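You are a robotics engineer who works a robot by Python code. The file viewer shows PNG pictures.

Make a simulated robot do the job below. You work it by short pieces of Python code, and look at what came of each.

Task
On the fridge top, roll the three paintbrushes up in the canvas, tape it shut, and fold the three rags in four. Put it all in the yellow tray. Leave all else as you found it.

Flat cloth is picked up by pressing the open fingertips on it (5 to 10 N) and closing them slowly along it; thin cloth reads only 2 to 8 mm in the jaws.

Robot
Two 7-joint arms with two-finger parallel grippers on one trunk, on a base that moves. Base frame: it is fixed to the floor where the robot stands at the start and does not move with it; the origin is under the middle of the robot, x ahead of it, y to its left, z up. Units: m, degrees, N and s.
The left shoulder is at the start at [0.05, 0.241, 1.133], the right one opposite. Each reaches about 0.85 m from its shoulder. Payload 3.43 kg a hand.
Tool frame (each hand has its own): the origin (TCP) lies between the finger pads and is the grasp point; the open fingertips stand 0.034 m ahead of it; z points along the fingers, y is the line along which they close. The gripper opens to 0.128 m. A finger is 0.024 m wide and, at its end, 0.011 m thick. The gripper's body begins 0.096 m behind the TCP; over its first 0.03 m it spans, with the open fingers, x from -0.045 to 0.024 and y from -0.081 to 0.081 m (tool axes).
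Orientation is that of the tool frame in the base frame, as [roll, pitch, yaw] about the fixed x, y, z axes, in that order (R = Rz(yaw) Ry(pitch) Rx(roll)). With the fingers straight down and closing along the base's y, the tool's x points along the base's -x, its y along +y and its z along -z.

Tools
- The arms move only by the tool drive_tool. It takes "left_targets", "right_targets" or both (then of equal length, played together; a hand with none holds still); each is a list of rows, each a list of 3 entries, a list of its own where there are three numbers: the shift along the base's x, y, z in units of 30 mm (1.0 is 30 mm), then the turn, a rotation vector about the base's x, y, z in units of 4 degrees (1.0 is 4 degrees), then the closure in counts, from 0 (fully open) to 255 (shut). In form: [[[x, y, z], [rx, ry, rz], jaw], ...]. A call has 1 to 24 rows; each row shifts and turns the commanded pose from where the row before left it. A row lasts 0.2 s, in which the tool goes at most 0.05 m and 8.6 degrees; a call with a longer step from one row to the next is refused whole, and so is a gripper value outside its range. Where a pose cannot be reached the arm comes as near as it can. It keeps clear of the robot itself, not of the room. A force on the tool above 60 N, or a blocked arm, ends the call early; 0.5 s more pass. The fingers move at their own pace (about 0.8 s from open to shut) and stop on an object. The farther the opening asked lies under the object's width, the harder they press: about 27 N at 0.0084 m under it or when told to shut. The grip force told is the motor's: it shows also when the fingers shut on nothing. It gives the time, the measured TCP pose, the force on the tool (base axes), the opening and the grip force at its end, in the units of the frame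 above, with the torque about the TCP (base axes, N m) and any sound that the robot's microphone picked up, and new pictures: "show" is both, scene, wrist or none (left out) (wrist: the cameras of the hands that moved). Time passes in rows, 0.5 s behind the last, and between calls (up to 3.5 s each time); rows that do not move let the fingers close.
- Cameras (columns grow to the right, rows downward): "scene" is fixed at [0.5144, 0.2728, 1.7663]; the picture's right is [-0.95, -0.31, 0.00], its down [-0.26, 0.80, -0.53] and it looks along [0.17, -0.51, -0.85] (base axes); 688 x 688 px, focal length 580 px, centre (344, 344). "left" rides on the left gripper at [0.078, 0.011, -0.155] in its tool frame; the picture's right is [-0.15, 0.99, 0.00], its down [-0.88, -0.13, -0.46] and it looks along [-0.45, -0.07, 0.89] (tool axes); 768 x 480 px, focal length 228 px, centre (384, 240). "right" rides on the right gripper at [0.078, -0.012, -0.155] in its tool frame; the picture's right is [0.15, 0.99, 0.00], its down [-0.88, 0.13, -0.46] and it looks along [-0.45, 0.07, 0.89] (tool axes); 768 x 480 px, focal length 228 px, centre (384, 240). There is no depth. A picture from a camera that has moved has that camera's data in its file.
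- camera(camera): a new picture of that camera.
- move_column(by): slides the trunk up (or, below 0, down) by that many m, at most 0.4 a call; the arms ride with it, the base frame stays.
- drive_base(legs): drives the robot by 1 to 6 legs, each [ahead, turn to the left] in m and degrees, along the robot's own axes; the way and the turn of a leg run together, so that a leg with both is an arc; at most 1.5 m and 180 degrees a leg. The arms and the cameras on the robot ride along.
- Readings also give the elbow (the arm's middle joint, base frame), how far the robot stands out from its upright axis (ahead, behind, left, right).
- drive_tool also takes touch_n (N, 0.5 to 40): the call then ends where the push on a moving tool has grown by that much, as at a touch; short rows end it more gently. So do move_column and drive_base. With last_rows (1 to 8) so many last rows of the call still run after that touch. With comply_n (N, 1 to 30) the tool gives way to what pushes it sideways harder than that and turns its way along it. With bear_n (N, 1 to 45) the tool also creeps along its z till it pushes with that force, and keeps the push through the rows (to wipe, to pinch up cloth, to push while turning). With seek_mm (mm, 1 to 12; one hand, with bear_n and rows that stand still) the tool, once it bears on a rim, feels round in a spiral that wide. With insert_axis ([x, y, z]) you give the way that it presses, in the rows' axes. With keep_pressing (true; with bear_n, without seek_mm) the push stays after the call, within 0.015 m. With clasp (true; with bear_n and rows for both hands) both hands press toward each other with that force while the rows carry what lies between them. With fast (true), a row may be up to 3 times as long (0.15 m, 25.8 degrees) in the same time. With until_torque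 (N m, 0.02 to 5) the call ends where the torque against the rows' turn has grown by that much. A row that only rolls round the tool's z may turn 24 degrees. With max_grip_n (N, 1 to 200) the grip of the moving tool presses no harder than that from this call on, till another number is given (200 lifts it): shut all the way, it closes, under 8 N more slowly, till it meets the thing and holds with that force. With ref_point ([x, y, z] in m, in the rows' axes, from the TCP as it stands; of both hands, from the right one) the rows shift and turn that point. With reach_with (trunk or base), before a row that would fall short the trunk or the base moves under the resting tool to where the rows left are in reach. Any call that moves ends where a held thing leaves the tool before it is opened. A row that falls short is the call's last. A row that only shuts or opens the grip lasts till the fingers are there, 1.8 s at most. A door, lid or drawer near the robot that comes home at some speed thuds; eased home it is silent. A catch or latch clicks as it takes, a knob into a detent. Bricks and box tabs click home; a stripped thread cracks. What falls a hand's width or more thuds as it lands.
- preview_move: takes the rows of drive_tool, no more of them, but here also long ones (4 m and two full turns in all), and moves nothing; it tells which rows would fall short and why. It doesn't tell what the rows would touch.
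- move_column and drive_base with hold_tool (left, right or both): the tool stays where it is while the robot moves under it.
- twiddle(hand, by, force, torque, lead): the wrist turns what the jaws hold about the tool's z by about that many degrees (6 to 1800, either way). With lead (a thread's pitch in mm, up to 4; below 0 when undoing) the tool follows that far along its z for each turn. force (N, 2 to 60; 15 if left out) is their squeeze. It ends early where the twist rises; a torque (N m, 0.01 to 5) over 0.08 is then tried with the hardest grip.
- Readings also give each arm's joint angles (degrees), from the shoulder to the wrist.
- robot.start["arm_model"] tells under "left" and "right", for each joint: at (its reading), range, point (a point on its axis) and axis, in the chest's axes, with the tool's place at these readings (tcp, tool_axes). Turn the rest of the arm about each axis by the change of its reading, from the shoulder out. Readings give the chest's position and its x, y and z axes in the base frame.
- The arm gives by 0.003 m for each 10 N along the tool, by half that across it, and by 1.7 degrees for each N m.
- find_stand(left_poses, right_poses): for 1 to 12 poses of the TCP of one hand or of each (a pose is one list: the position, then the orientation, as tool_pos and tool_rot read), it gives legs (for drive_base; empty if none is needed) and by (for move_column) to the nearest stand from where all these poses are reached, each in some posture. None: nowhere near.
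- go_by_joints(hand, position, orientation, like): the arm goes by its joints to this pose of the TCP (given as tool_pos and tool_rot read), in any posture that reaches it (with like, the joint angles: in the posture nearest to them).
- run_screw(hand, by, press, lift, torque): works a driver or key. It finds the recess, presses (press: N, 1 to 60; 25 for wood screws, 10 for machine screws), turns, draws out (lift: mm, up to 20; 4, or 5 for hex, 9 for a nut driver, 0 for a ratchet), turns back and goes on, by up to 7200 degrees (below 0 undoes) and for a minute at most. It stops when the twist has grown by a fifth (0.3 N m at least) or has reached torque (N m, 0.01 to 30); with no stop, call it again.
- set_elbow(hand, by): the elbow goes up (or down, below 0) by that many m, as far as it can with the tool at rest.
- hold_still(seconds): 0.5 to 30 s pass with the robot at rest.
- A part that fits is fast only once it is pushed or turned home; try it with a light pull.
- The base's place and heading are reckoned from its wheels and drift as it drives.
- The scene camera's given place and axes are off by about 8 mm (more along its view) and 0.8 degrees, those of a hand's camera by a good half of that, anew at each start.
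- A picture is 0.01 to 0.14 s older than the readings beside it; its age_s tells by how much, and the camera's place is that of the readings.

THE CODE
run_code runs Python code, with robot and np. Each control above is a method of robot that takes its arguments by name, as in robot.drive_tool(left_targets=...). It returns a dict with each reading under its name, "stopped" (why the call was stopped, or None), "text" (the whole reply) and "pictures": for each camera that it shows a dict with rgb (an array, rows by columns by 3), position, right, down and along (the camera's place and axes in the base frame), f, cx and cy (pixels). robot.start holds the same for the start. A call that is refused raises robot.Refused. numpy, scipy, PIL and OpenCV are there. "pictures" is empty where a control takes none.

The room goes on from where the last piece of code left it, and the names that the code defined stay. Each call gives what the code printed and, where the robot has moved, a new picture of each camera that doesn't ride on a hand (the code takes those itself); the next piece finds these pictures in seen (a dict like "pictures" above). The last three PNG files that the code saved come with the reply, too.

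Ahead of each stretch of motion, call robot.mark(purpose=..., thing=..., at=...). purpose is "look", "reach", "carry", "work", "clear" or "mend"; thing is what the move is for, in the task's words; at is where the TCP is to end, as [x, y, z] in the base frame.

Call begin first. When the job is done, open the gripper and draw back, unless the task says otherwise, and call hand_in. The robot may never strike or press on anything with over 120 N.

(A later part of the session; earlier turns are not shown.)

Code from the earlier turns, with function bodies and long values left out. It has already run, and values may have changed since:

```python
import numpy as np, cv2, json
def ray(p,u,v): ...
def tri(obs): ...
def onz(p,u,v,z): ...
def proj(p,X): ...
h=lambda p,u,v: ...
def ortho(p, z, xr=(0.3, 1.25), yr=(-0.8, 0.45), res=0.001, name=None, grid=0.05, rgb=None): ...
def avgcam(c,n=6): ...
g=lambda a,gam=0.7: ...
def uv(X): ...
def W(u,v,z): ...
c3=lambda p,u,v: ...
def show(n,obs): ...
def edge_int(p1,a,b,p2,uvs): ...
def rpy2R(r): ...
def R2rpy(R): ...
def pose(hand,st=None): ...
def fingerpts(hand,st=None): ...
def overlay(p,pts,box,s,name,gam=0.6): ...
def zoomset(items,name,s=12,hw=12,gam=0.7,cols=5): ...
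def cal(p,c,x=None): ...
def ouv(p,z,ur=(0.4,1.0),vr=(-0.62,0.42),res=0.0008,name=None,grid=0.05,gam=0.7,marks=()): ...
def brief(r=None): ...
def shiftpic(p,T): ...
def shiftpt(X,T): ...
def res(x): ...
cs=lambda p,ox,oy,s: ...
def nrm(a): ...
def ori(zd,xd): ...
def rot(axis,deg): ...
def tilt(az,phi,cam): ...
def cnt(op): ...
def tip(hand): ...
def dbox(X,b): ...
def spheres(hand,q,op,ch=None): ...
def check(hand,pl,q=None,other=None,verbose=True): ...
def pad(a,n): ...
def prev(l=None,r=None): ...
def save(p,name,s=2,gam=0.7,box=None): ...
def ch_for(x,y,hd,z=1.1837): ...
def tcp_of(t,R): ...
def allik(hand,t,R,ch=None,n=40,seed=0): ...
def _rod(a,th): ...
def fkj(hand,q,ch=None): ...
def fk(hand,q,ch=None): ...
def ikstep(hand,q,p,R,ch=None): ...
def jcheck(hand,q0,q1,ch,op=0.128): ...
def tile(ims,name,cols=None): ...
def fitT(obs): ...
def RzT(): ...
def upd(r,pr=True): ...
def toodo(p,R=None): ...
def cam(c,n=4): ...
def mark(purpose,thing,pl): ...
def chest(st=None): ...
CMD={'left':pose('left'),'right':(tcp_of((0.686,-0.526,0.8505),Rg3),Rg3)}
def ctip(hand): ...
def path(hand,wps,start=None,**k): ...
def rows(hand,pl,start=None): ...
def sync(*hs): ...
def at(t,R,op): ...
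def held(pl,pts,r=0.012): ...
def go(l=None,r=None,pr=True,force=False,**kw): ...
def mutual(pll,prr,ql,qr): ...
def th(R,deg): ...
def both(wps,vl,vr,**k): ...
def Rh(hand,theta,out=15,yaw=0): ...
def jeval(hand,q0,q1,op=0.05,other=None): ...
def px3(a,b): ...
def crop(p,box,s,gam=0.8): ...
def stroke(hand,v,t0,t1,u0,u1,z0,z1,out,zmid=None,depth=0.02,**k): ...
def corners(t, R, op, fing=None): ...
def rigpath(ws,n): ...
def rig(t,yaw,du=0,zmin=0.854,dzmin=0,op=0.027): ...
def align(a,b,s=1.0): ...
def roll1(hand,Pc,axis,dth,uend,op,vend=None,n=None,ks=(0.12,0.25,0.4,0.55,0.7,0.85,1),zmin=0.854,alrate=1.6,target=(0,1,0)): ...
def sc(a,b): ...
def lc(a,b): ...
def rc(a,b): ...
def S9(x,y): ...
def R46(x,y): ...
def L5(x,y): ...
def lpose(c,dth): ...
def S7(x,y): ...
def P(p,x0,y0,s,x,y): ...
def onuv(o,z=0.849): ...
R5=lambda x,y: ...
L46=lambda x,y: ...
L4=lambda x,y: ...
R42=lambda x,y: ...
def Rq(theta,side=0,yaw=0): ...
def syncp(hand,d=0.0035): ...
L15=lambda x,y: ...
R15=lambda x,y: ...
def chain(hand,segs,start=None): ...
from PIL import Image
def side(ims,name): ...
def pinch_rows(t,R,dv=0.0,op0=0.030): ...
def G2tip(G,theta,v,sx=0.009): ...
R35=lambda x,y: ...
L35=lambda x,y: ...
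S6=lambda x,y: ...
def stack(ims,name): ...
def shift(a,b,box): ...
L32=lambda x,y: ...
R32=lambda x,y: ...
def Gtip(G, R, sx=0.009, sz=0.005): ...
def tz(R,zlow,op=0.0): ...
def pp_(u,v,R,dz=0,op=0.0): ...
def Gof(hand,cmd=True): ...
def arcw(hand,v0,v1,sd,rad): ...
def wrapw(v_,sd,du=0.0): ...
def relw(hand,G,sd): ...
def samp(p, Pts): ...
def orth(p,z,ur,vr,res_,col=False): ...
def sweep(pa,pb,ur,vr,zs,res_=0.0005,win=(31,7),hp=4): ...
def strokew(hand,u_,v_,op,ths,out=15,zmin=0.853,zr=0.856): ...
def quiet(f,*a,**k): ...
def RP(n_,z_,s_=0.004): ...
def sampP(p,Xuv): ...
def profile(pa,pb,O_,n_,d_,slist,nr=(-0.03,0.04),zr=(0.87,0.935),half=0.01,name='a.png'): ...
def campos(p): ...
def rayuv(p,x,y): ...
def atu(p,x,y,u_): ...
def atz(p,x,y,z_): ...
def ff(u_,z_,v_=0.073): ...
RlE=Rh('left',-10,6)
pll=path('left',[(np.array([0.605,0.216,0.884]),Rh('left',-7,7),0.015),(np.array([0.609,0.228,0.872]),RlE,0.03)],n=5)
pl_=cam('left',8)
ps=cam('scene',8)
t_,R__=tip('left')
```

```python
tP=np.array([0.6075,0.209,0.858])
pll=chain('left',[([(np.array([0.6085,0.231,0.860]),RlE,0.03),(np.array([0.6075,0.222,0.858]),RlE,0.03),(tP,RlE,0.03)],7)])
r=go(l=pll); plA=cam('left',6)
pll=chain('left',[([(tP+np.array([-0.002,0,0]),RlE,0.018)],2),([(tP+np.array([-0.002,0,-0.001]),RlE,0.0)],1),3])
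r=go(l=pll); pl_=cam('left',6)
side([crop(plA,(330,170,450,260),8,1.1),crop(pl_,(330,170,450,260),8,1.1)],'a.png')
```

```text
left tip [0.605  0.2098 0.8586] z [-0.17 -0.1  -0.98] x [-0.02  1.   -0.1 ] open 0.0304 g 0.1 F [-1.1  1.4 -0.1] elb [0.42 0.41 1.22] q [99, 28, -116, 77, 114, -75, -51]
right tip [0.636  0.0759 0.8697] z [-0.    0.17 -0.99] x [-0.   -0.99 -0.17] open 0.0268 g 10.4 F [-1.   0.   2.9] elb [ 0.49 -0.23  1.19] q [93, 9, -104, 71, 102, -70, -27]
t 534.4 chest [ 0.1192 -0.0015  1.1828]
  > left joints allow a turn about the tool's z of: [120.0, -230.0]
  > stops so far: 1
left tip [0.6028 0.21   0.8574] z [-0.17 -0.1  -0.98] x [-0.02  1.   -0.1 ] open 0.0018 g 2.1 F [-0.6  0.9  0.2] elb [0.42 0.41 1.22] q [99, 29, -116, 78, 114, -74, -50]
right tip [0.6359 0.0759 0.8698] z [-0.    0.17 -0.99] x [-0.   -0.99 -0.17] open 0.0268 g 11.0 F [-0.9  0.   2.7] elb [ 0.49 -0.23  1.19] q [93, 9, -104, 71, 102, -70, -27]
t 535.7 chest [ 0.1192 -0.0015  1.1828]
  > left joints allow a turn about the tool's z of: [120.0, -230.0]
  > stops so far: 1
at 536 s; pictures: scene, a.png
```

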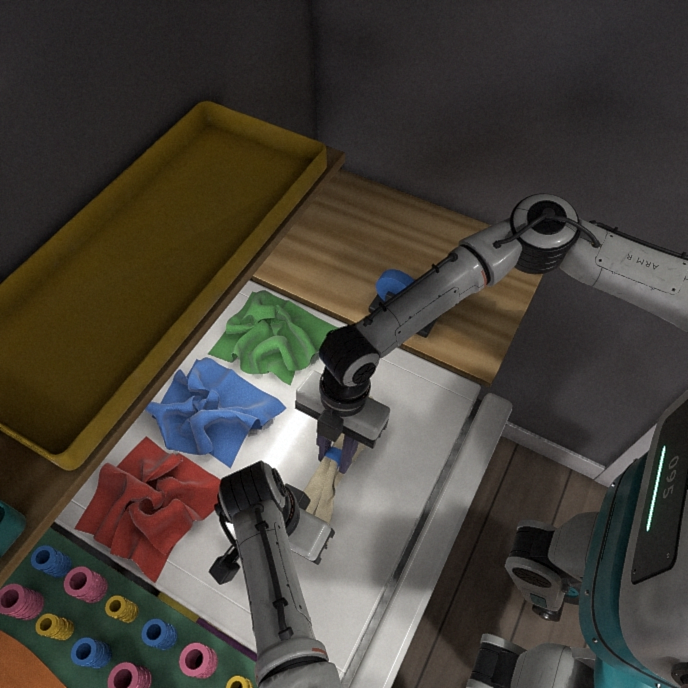

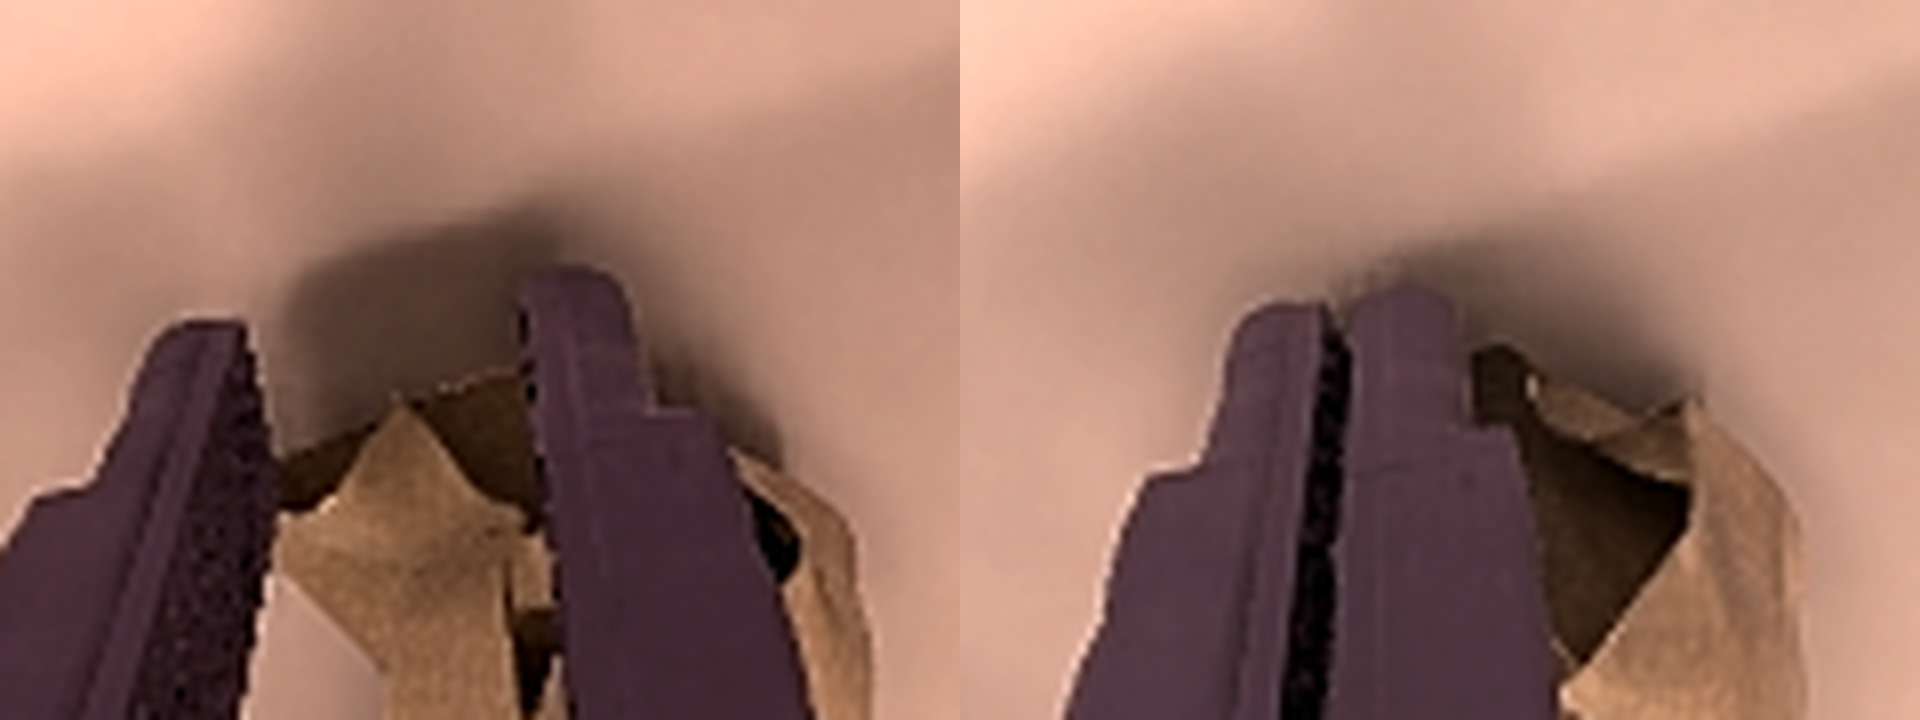

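```python
pll=path('left',[(np.array([0.602,0.210,0.875]),RlE,0),(np.array([0.606,0.209,0.898]),Rh('left',-8,6),0)],n=6)
r=go(l=pll); pl_=cam('left',8); ps=cam('scene',8)
side([crop(pl_,(330,160,450,270),8,1.1),crop(ps,(270,480,350,570),10,1.0)],'a.png')
```

```text
left tip [0.6031 0.2101 0.899 ] z [-0.14 -0.1  -0.99] x [-0.02  1.   -0.09] open 0.0018 g 2.3 F [-1.3 -0.2 -1.3] elb [0.42 0.42 1.24] q [103, 31, -114, 82, 114, -78, -48]
right tip [0.6359 0.0759 0.8698] z [-0.    0.17 -0.99] x [-0.   -0.99 -0.17] open 0.0268 g 10.9 F [-1.   0.   2.8] elb [ 0.49 -0.23  1.19] q [93, 9, -104, 71, 102, -70, -27]
t 537.4 chest [ 0.1193 -0.0015  1.1828]
  > left joints allow a turn about the tool's z of: [120.0, -230.0]
  > stops so far: 1
at 537 s; pictures: scene, a.png
```

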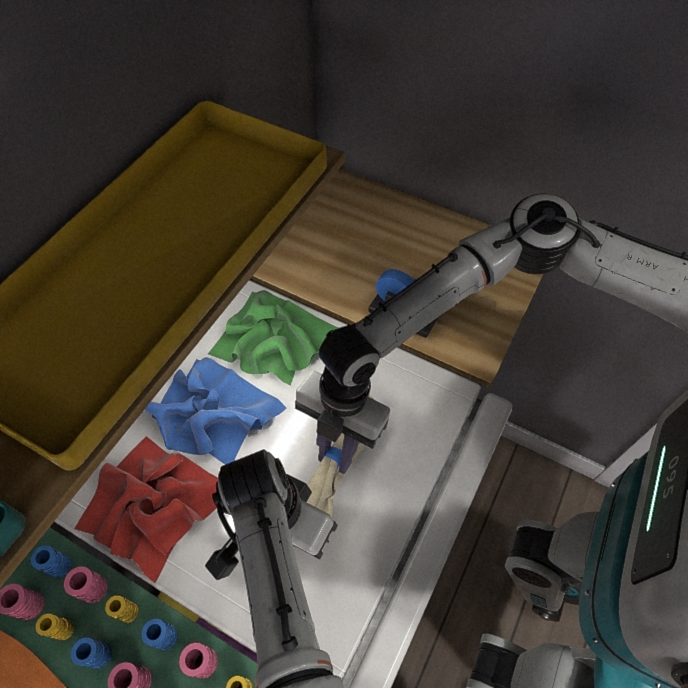

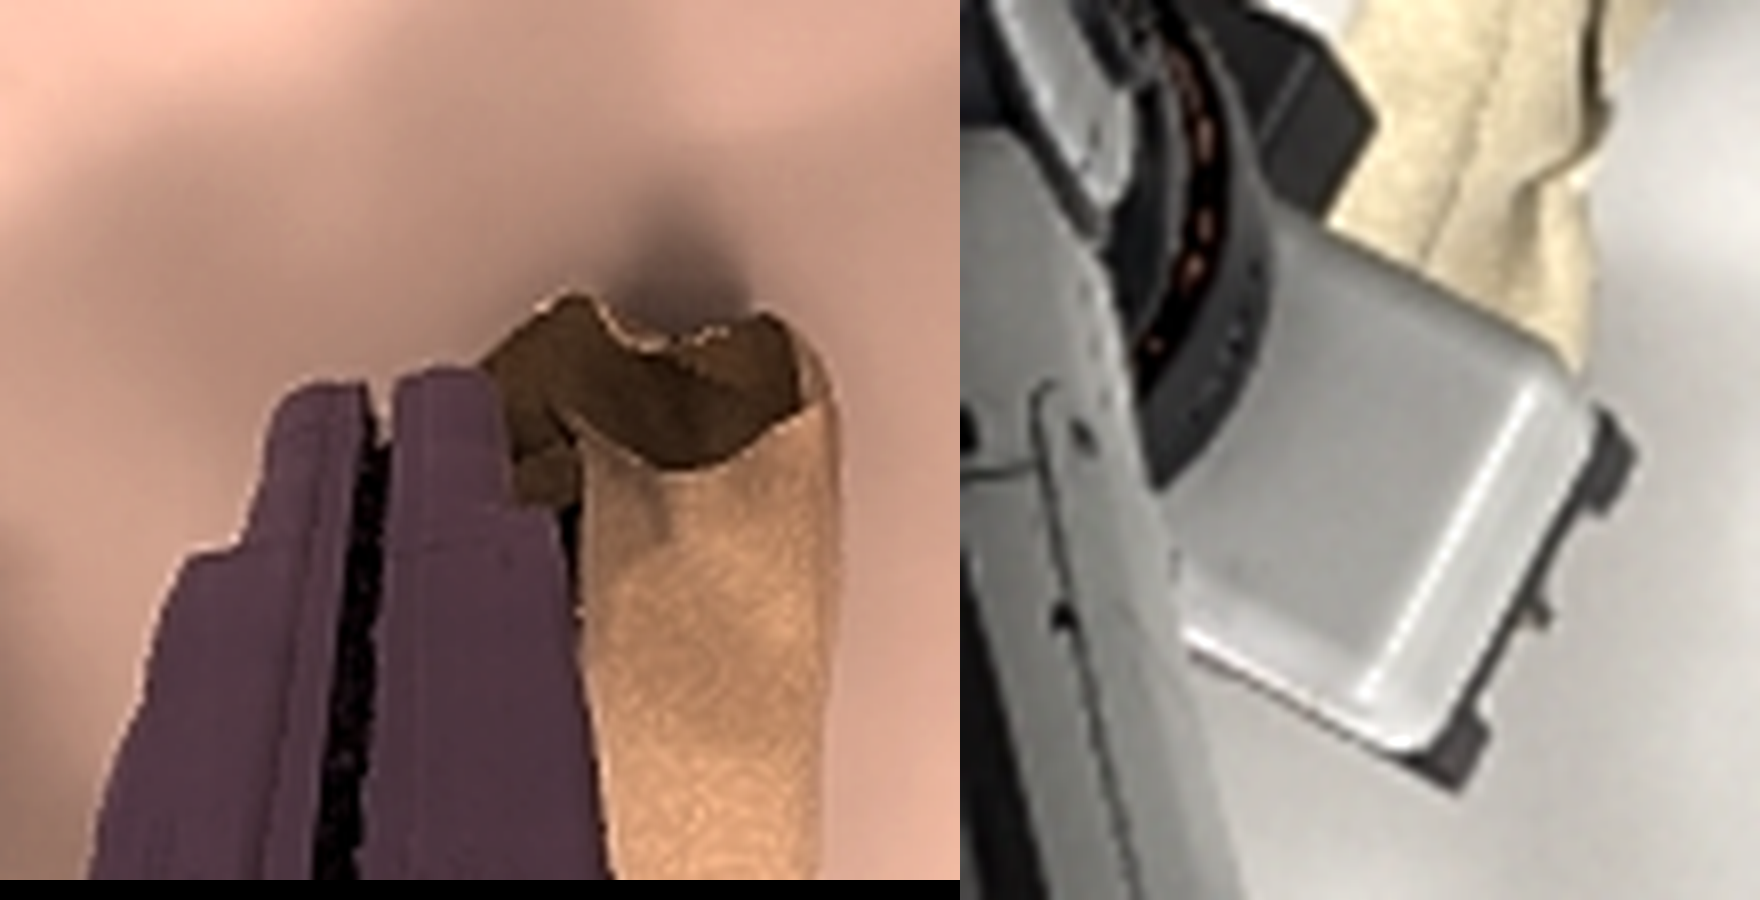

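```python
pll=chain('left',[([(np.array([0.622,0.208,0.910]),Rh('left',-8,6),0),(np.array([0.642,0.207,0.908]),Rh('left',-8,6),0),(np.array([0.657,0.206,0.900]),Rh('left',-7,6),0),(np.array([0.663,0.205,0.891]),Rh('left',-6,6),0)],10),
   ([(np.array([0.669,0.205,0.890]),Rh('left',-5,6),0.016)],2),2,
   ([(np.array([0.684,0.205,0.887]),Rh('left',-1,6),0.018),(np.array([0.692,0.21,0.897]),Rh('left',3,7),0.02),(np.array([0.69,0.23,0.935]),Rh('left',12,10),0.025)],7)])
check('left',pll)
r=go(l=pll); pl_=cam('left',8); ps=cam('scene',8)
side([crop(pl_,(260,150,420,300),6,1.1),crop(ps,(260,440,380,570),7,1.0)],'a.png')
```

```text
left 21 rows err 0.0002 q_end [106, 37, -113, 84, 105, -63, -52] elb [0.39 0.45 1.25] wrist [0.63 0.28 1.2 ]
   near: {'shelf': (0.048, 'wrist', 14)}
left tip [0.6878 0.2316 0.9362] z [ 0.21 -0.17 -0.96] x [ 0.03  0.99 -0.16] open 0.0228 g 0.0 F [-0.5 -1.1  0.9] elb [0.39 0.45 1.25] q [107, 37, -114, 85, 105, -63, -51]
right tip [0.636  0.076  0.8697] z [-0.    0.17 -0.99] x [-0.   -0.99 -0.17] open 0.0268 g 10.6 F [-0.3 -0.6  3. ] elb [ 0.49 -0.23  1.19] q [93, 9, -103, 71, 102, -70, -27]
t 542.1 chest [ 0.1193 -0.0014  1.1827]
  > left joints allow a turn about the tool's z of: [120.0, -230.0]
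  > stops so far: 1
at 542 s; pictures: scene, a.png
```

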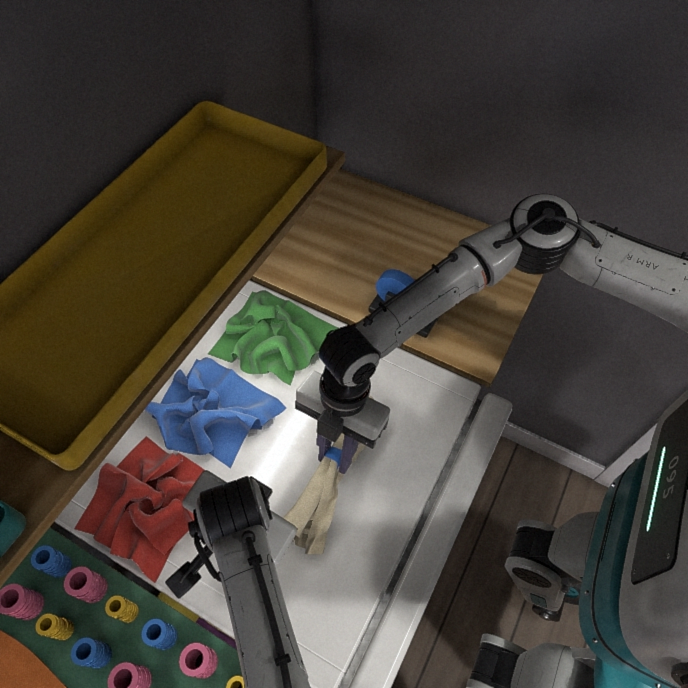

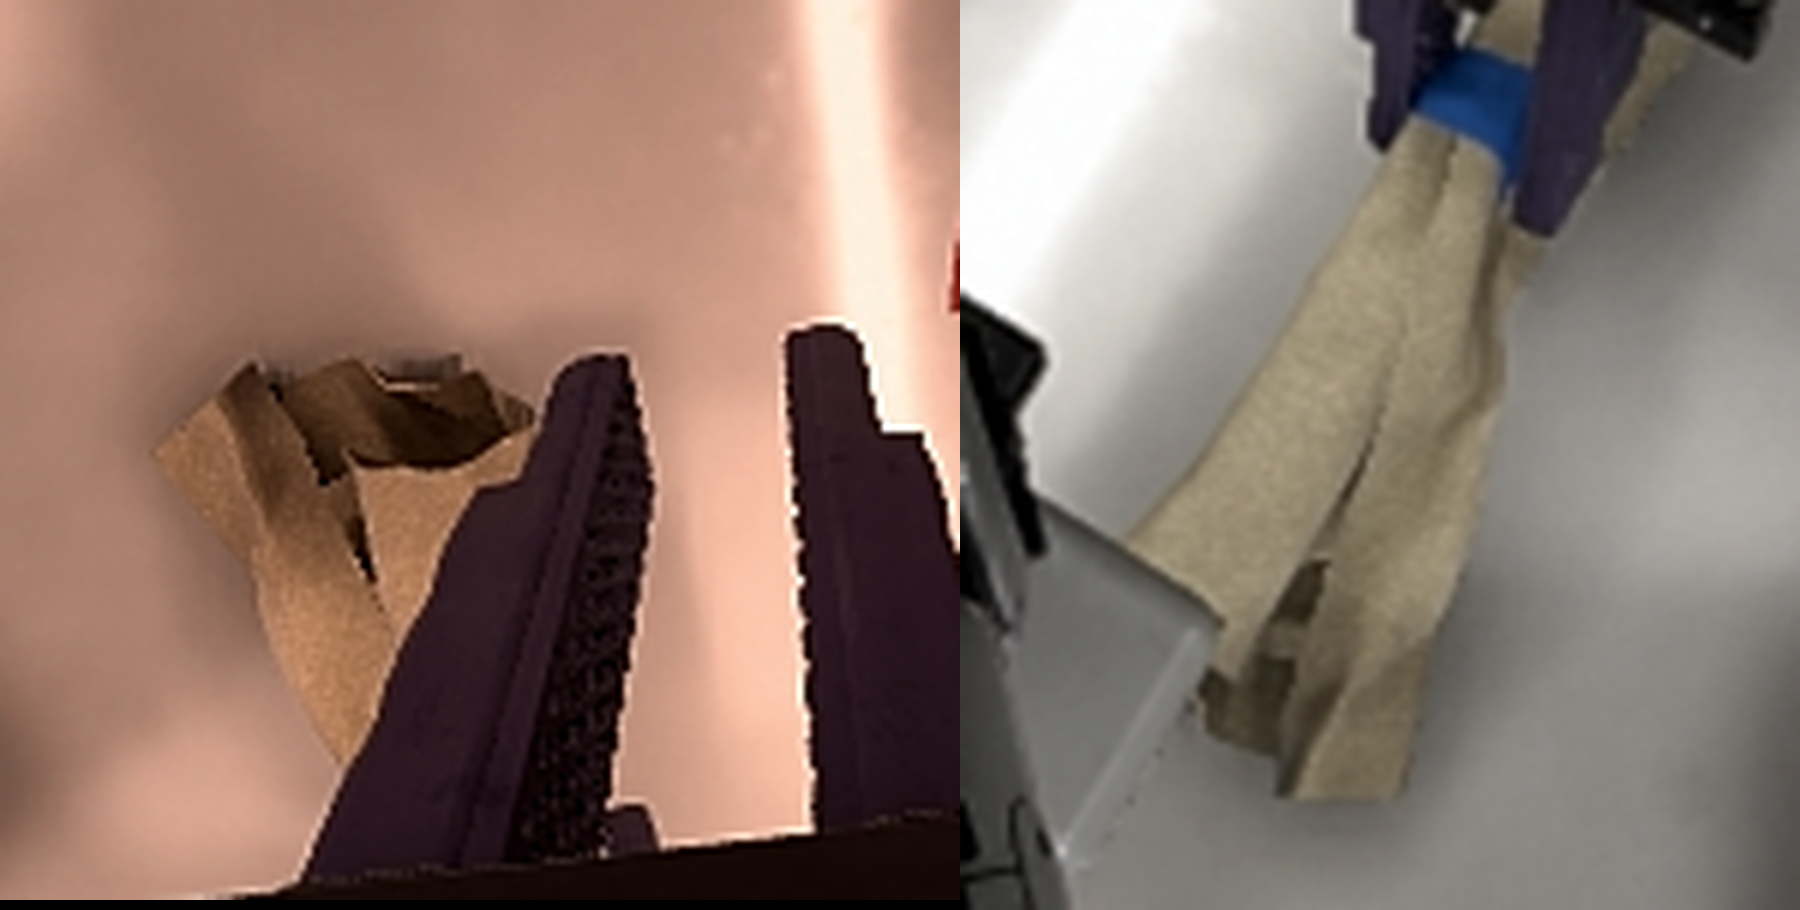

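```python
tr,Rr=ctip('right')
prr=chain('right',[([(np.array([0.6405,0.076,0.871]),Rh('right',-13,10),0.0)],4),
   ([(np.array([0.655,0.076,0.876]),Rh('right',-9,10),0.055),(np.array([0.675,0.076,0.884]),Rh('right',-4,10),0.085),(np.array([0.686,0.076,0.892]),Rh('right',-2,10),0.092)],7),2,
   ([(np.array([0.680,0.070,0.915]),Rh('right',0,10),0.09),(np.array([0.667,0.06,0.92]),Rh('right',0,12),0.088)],5)])
pll=path('left',[(np.array([0.625,0.215,0.935]),Rh('left',12,12),0.0)],n=len(prr))
ql=check('left',pll); qr=check('right',prr); mutual(pll,prr,ql,qr)
mark('mend','canvas roll',prr)
r=go(l=pll,r=prr); pl_=cam('left',8); ps=cam('scene',8); pr_=cam('right',8)
side([crop(pl_,(320,150,480,300),6,1.1),crop(ps,(250,420,380,570),6,1.0)],'a.png')
save(pr_,'r.png',4,0.9,box=(270,40,500,300))
```

```text
left 18 rows err 0.0 q_end [110, 44, -115, 102, 101, -60, -42] elb [0.36 0.48 1.26] wrist [0.57 0.27 1.19]
   near: {}
right 18 rows err 0.0002 q_end [96, 11, -101, 66, 106, -74, -34] elb [ 0.49 -0.24  1.21] wrist [0.67 0.   1.18]
   near: {'shelf': (0.043, 'wrist', 3), 'rags': (0.043, 'fing', 8), 'roll': (0.04, 'fing', 3)}
   mutual (0.121, 'body', 'hand', 1)
left tip [0.6223 0.2164 0.936 ] z [ 0.21 -0.2  -0.96] x [ 0.04  0.98 -0.19] open 0.0 g 20.9 F [-0.   0.7  0.9] elb [0.36 0.48 1.26] q [111, 45, -116, 103, 100, -60, -40]
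right tip [0.667  0.0603 0.9207] z [-0.    0.21 -0.98] x [ 0.   -0.98 -0.21] open 0.0886 g 0.0 F [-0.7 -0.2  1.3] elb [ 0.49 -0.24  1.21] q [96, 11, -100, 66, 106, -74, -34]
t 546.2 chest [ 0.1193 -0.0015  1.1812]
  > left joints allow a turn about the tool's z of: [130.0, -220.0]
  > right joints allow a turn about the tool's z of: [220.0, -140.0]
  > stops so far: 1
at 546 s; pictures: scene, a.png, r.png
```

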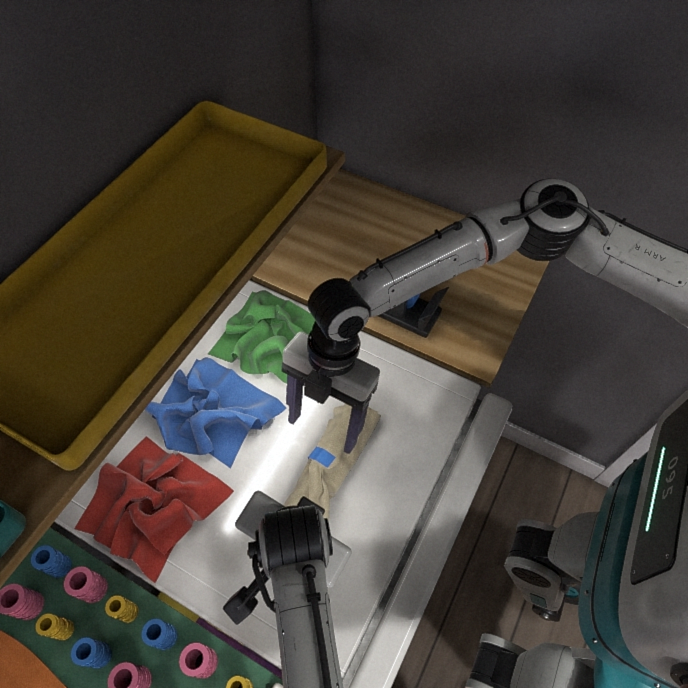

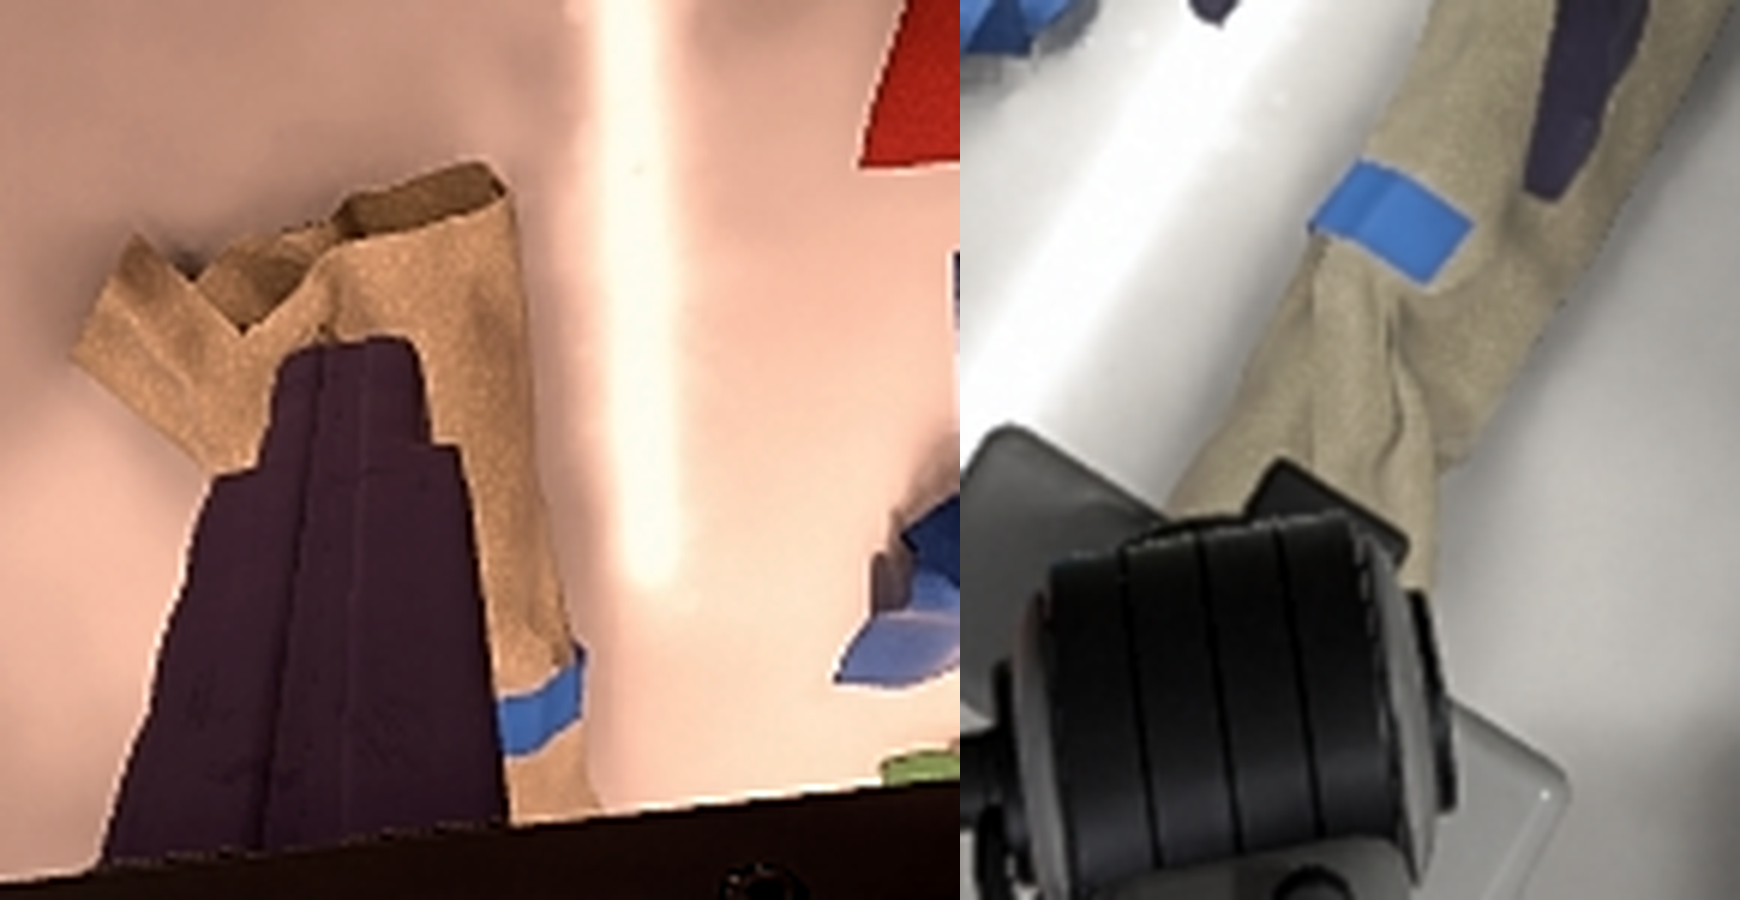

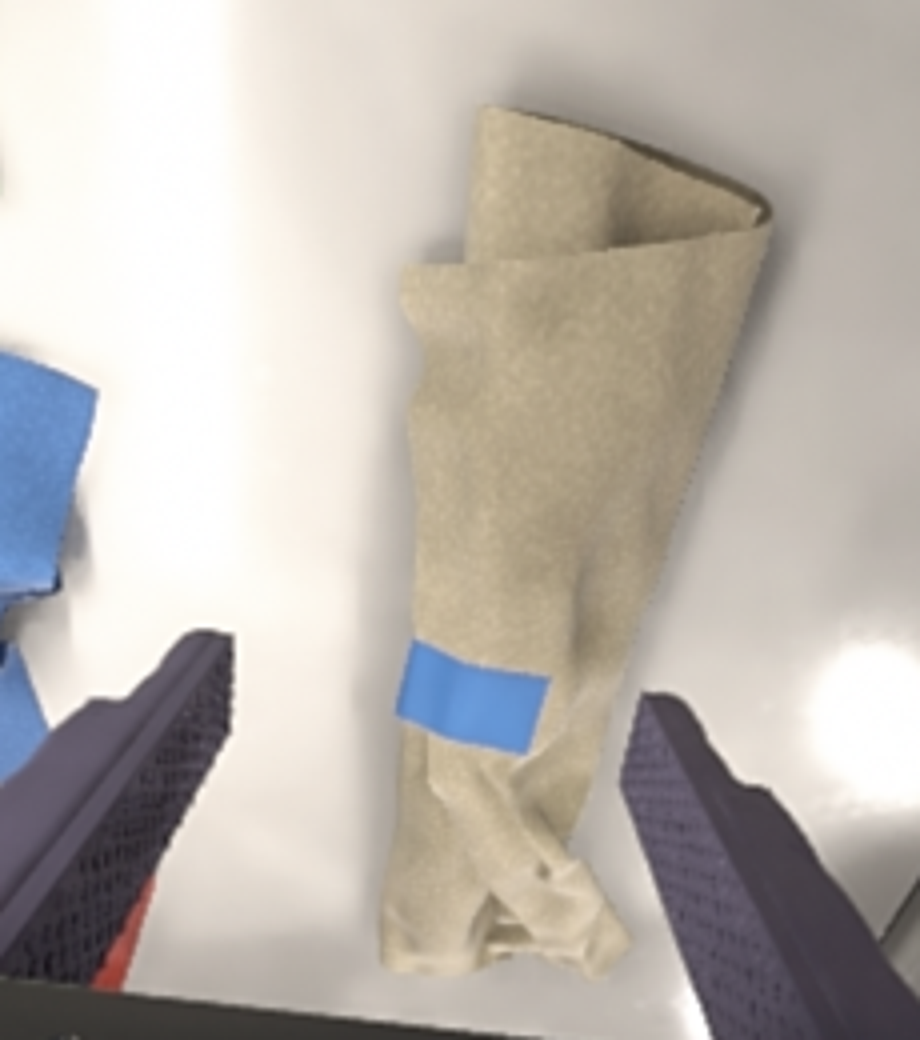

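```python
a=ouv(pr_,0.866,(0.56,0.70),(-0.07,0.24),0.00025,None,0.02,1.0)
b=ouv(pl_,0.866,(0.56,0.70),(-0.07,0.24),0.00025,None,0.02,1.0)
stack([a,b],'ab.png')
side([crop(pr_,(350,225,440,295),10,1.2),crop(pl_,(325,165,415,240),10,1.2)],'a.png')
profile(pr_,ps,np.array([0.64,0.0,0.0]),np.array([1.,0,0]),np.array([0,1.,0]),[0.12,0.08,0.04],nr=(-0.04,0.05),zr=(0.848,0.895),half=0.015,name='p.png')
```

```text
at 546 s; pictures: ab.png, a.png, p.png
```

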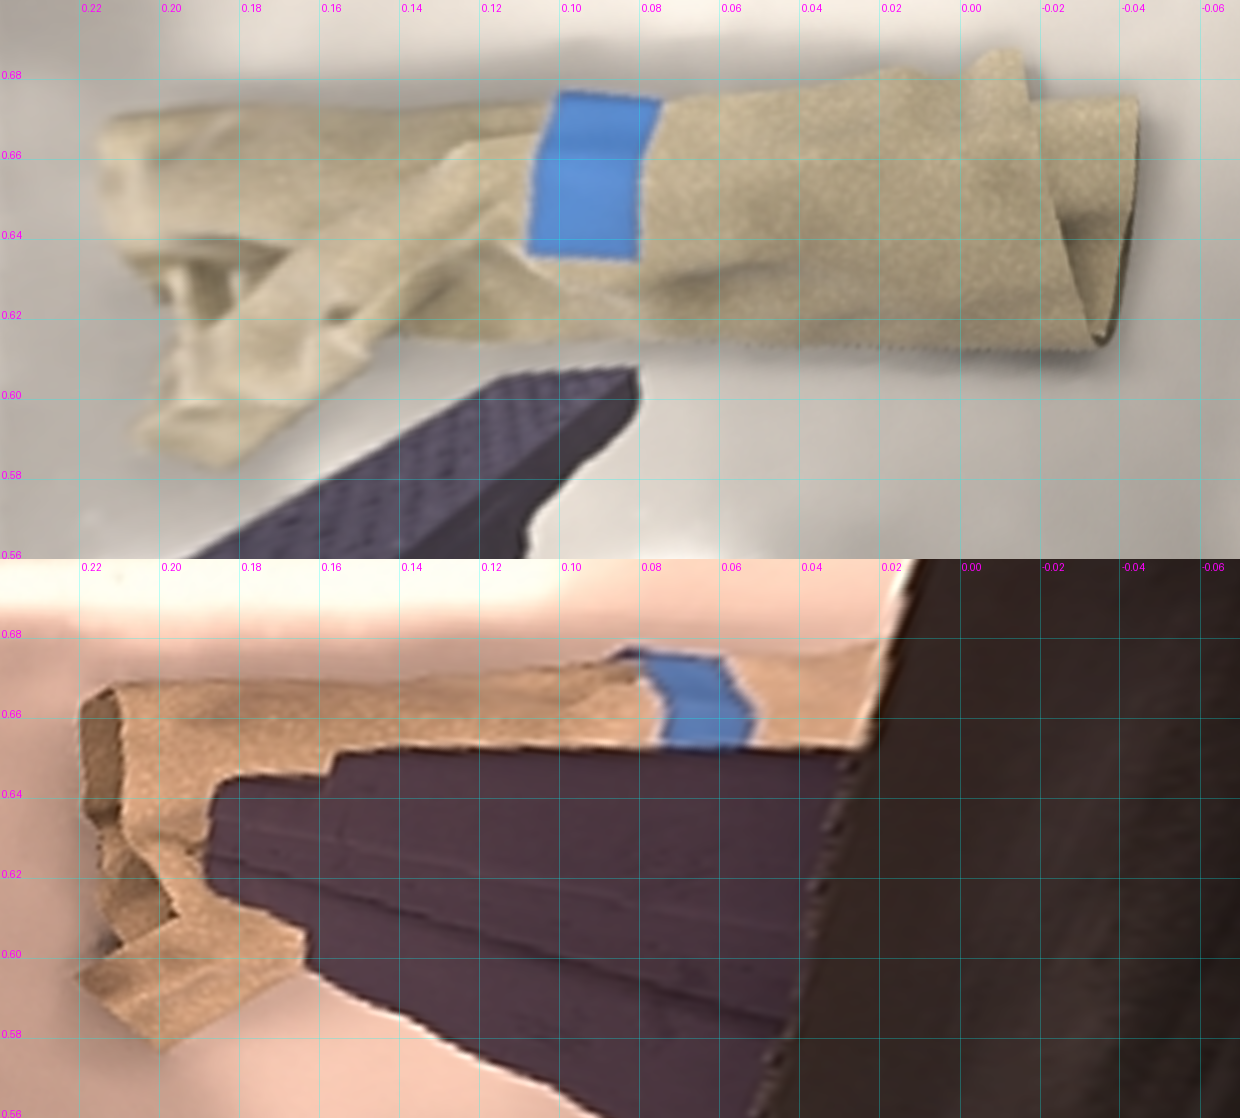

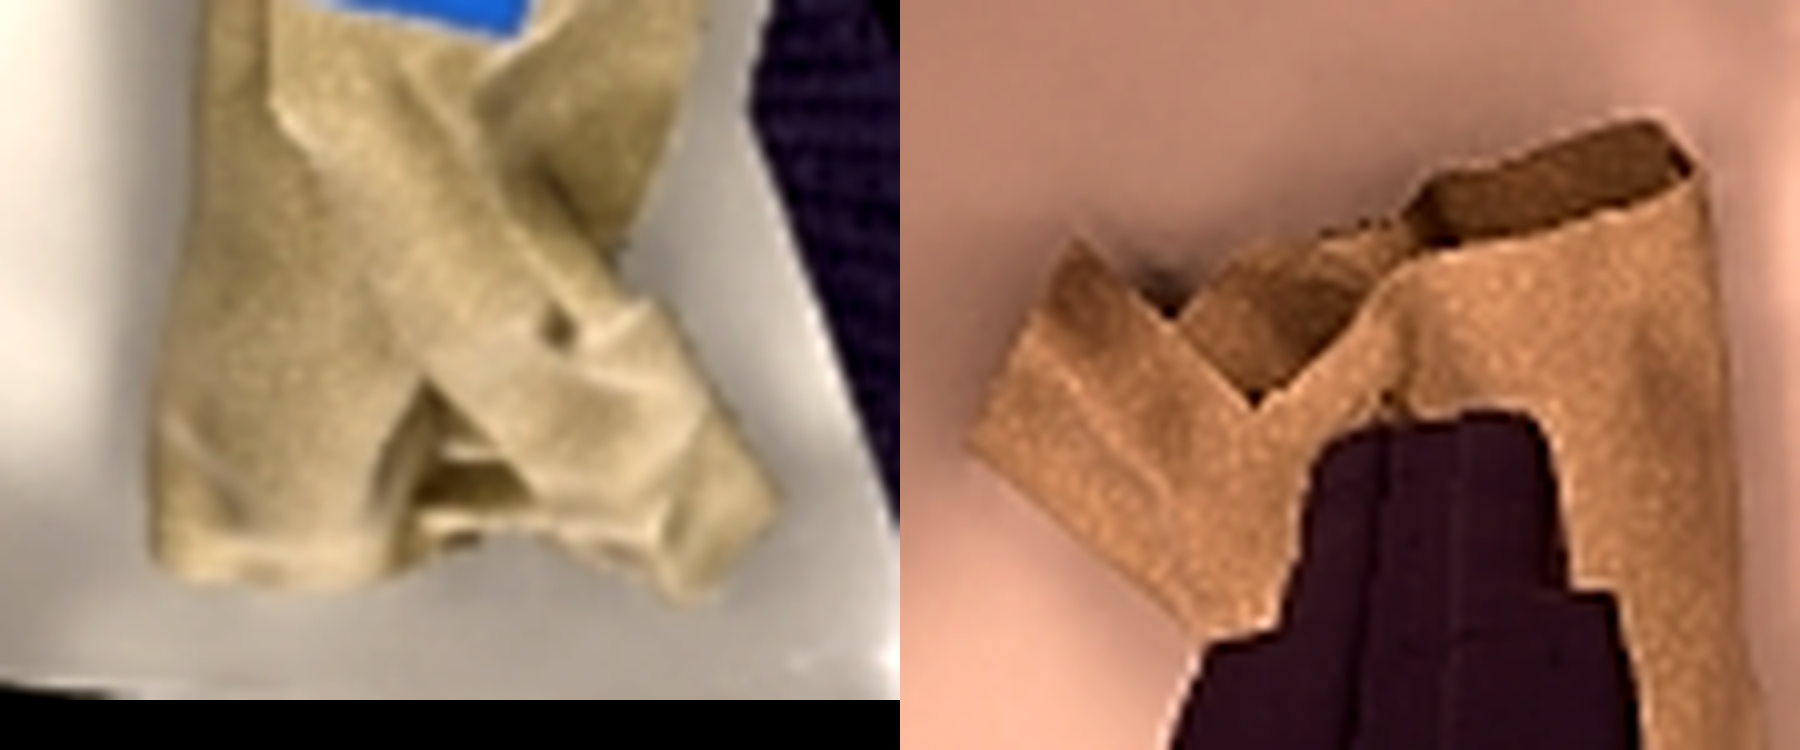

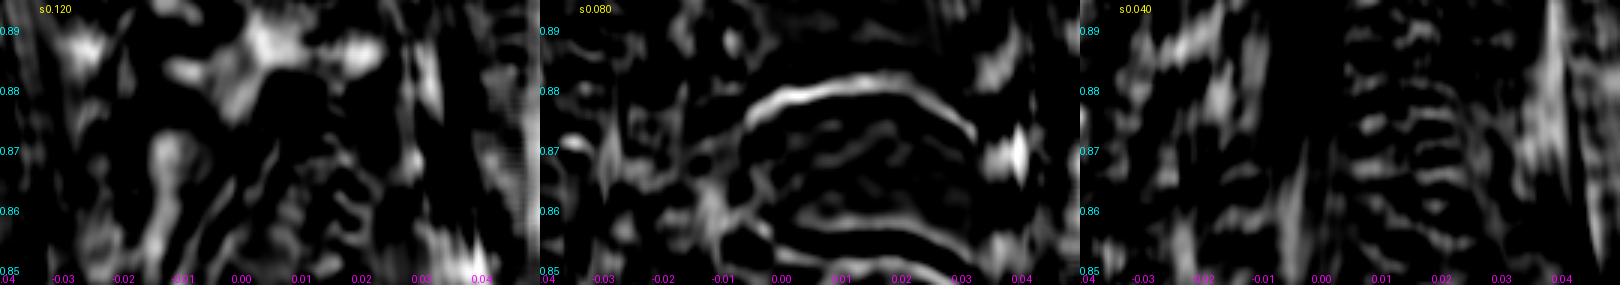

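```python
def both_(nm,a_,b_): show(nm,[P(pr_,350,225,10,*a_),P(pl_,325,165,10,b_[0]-900,b_[1])])
both_('ear',(685,600),(1075,238))
both_('fold',(780,505),(968,440))
both_('notch',(530,495),(1255,408))
both_('ridge',(660,520),(1030,340))
both_('farfold',(155,560),(1700,172))
both_('inner',(405,555),(1410,265))
ims_=[]
for z_ in [0.858,0.866,0.874]:
    ims_.append(ouv(pr_,z_,(0.565,0.685),(0.13,0.235),0.0002,None,0.01,1.2))
side(ims_,'t0.png')
side([ouv(pl_,z_,(0.565,0.685),(0.13,0.235),0.0002,None,0.01,1.2) for z_ in [0.858,0.866,0.874]],'t1.png')
stack([Image.open('t0.png'),Image.open('t1.png')],'a.png')
import os; os.remove('t0.png'); os.remove('t1.png')
```

```text
ear [0.6214 0.1058 0.8559] uv [0.5917 0.2173 0.8559] [0.0032, 0.0032]
fold [0.6031 0.0869 0.8539] uv [0.5772 0.1954 0.8539] [0.0017, 0.0017]
notch [0.6392 0.0783 0.8595] uv [0.6142 0.1935 0.8595] [0.0037, 0.0037]
ridge [0.6179 0.0943 0.8506] uv [0.5904 0.2053 0.8506] [0.0043, 0.0043]
farfold [0.6973 0.0863 0.8644] uv [0.6699 0.2119 0.8644] [0.0015, 0.0015]
inner [0.6606 0.0888 0.8616] uv [0.6334 0.2077 0.8616] [0.0009, 0.0009]
at 546 s; pictures: a.png
```

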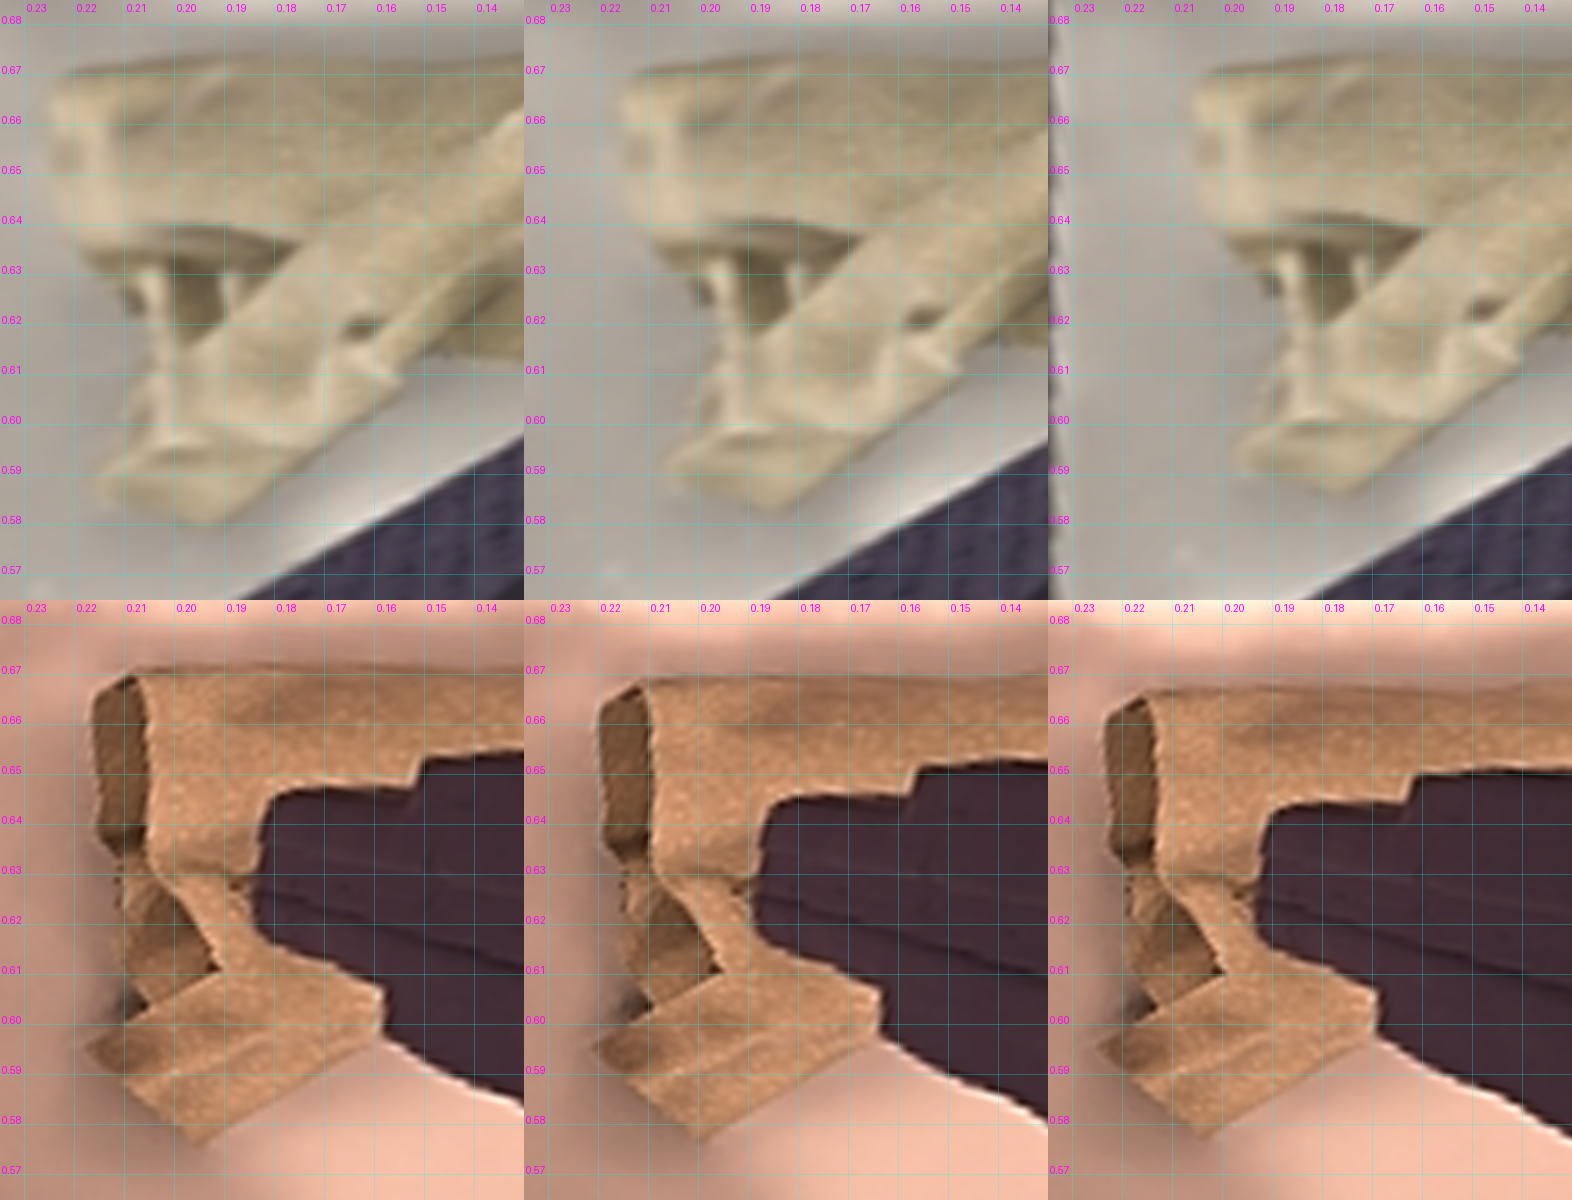

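```python
RlE=Rh('left',3,6,yaw=38); print(np.round(uv(RlE[:,1]),2))
tP=np.array([0.593,0.1865,0.8545])
pll=chain('left',[([(np.array([0.603,0.195,0.905]),Rh('left',6,8,yaw=24),0.02),(tP+np.array([0,0.001,0.018]),RlE,0.02),(tP,RlE,0.02)],10)])
ql=check('left',pll); prr=[CMD['right']+(0,)]*len(ql); qr,_=quiet(check,'right',prr); mutual(pll,prr,ql,qr)
mark('mend','canvas',pll)
r=go(l=pll); plA=cam('left',6)
save(plA,'a.png',10,1.1,box=(330,160,450,260))
```

```text
[0.79 0.61 0.05]
left 10 rows err 0.0002 q_end [106, 32, -121, 101, 95, -60, 10] elb [0.41 0.43 1.24] wrist [0.56 0.2  1.12]
   near: {'roll': (0.028, 'fing', 9)}
   mutual (0.094, 'hand', 'body', 8)
left tip [0.5902 0.1877 0.8558] z [ 0.1  -0.05 -0.99] x [-0.61  0.79 -0.1 ] open 0.0196 g 0.1 F [-0.2 -0.1  2. ] elb [0.41 0.42 1.25] q [107, 31, -123, 101, 97, -59, 10]
right tip [0.6666 0.0606 0.9207] z [-0.    0.21 -0.98] x [ 0.   -0.98 -0.21] open 0.0886 g 0.1 F [-0.2  0.5  1.2] elb [ 0.49 -0.24  1.21] q [96, 10, -100, 66, 106, -75, -34]
t 548.6 chest [ 0.1191 -0.0014  1.181 ]
  > left joints allow a turn about the tool's z of: [180.0, -170.0]
  > stops so far: 1
at 549 s; pictures: scene, a.png
```

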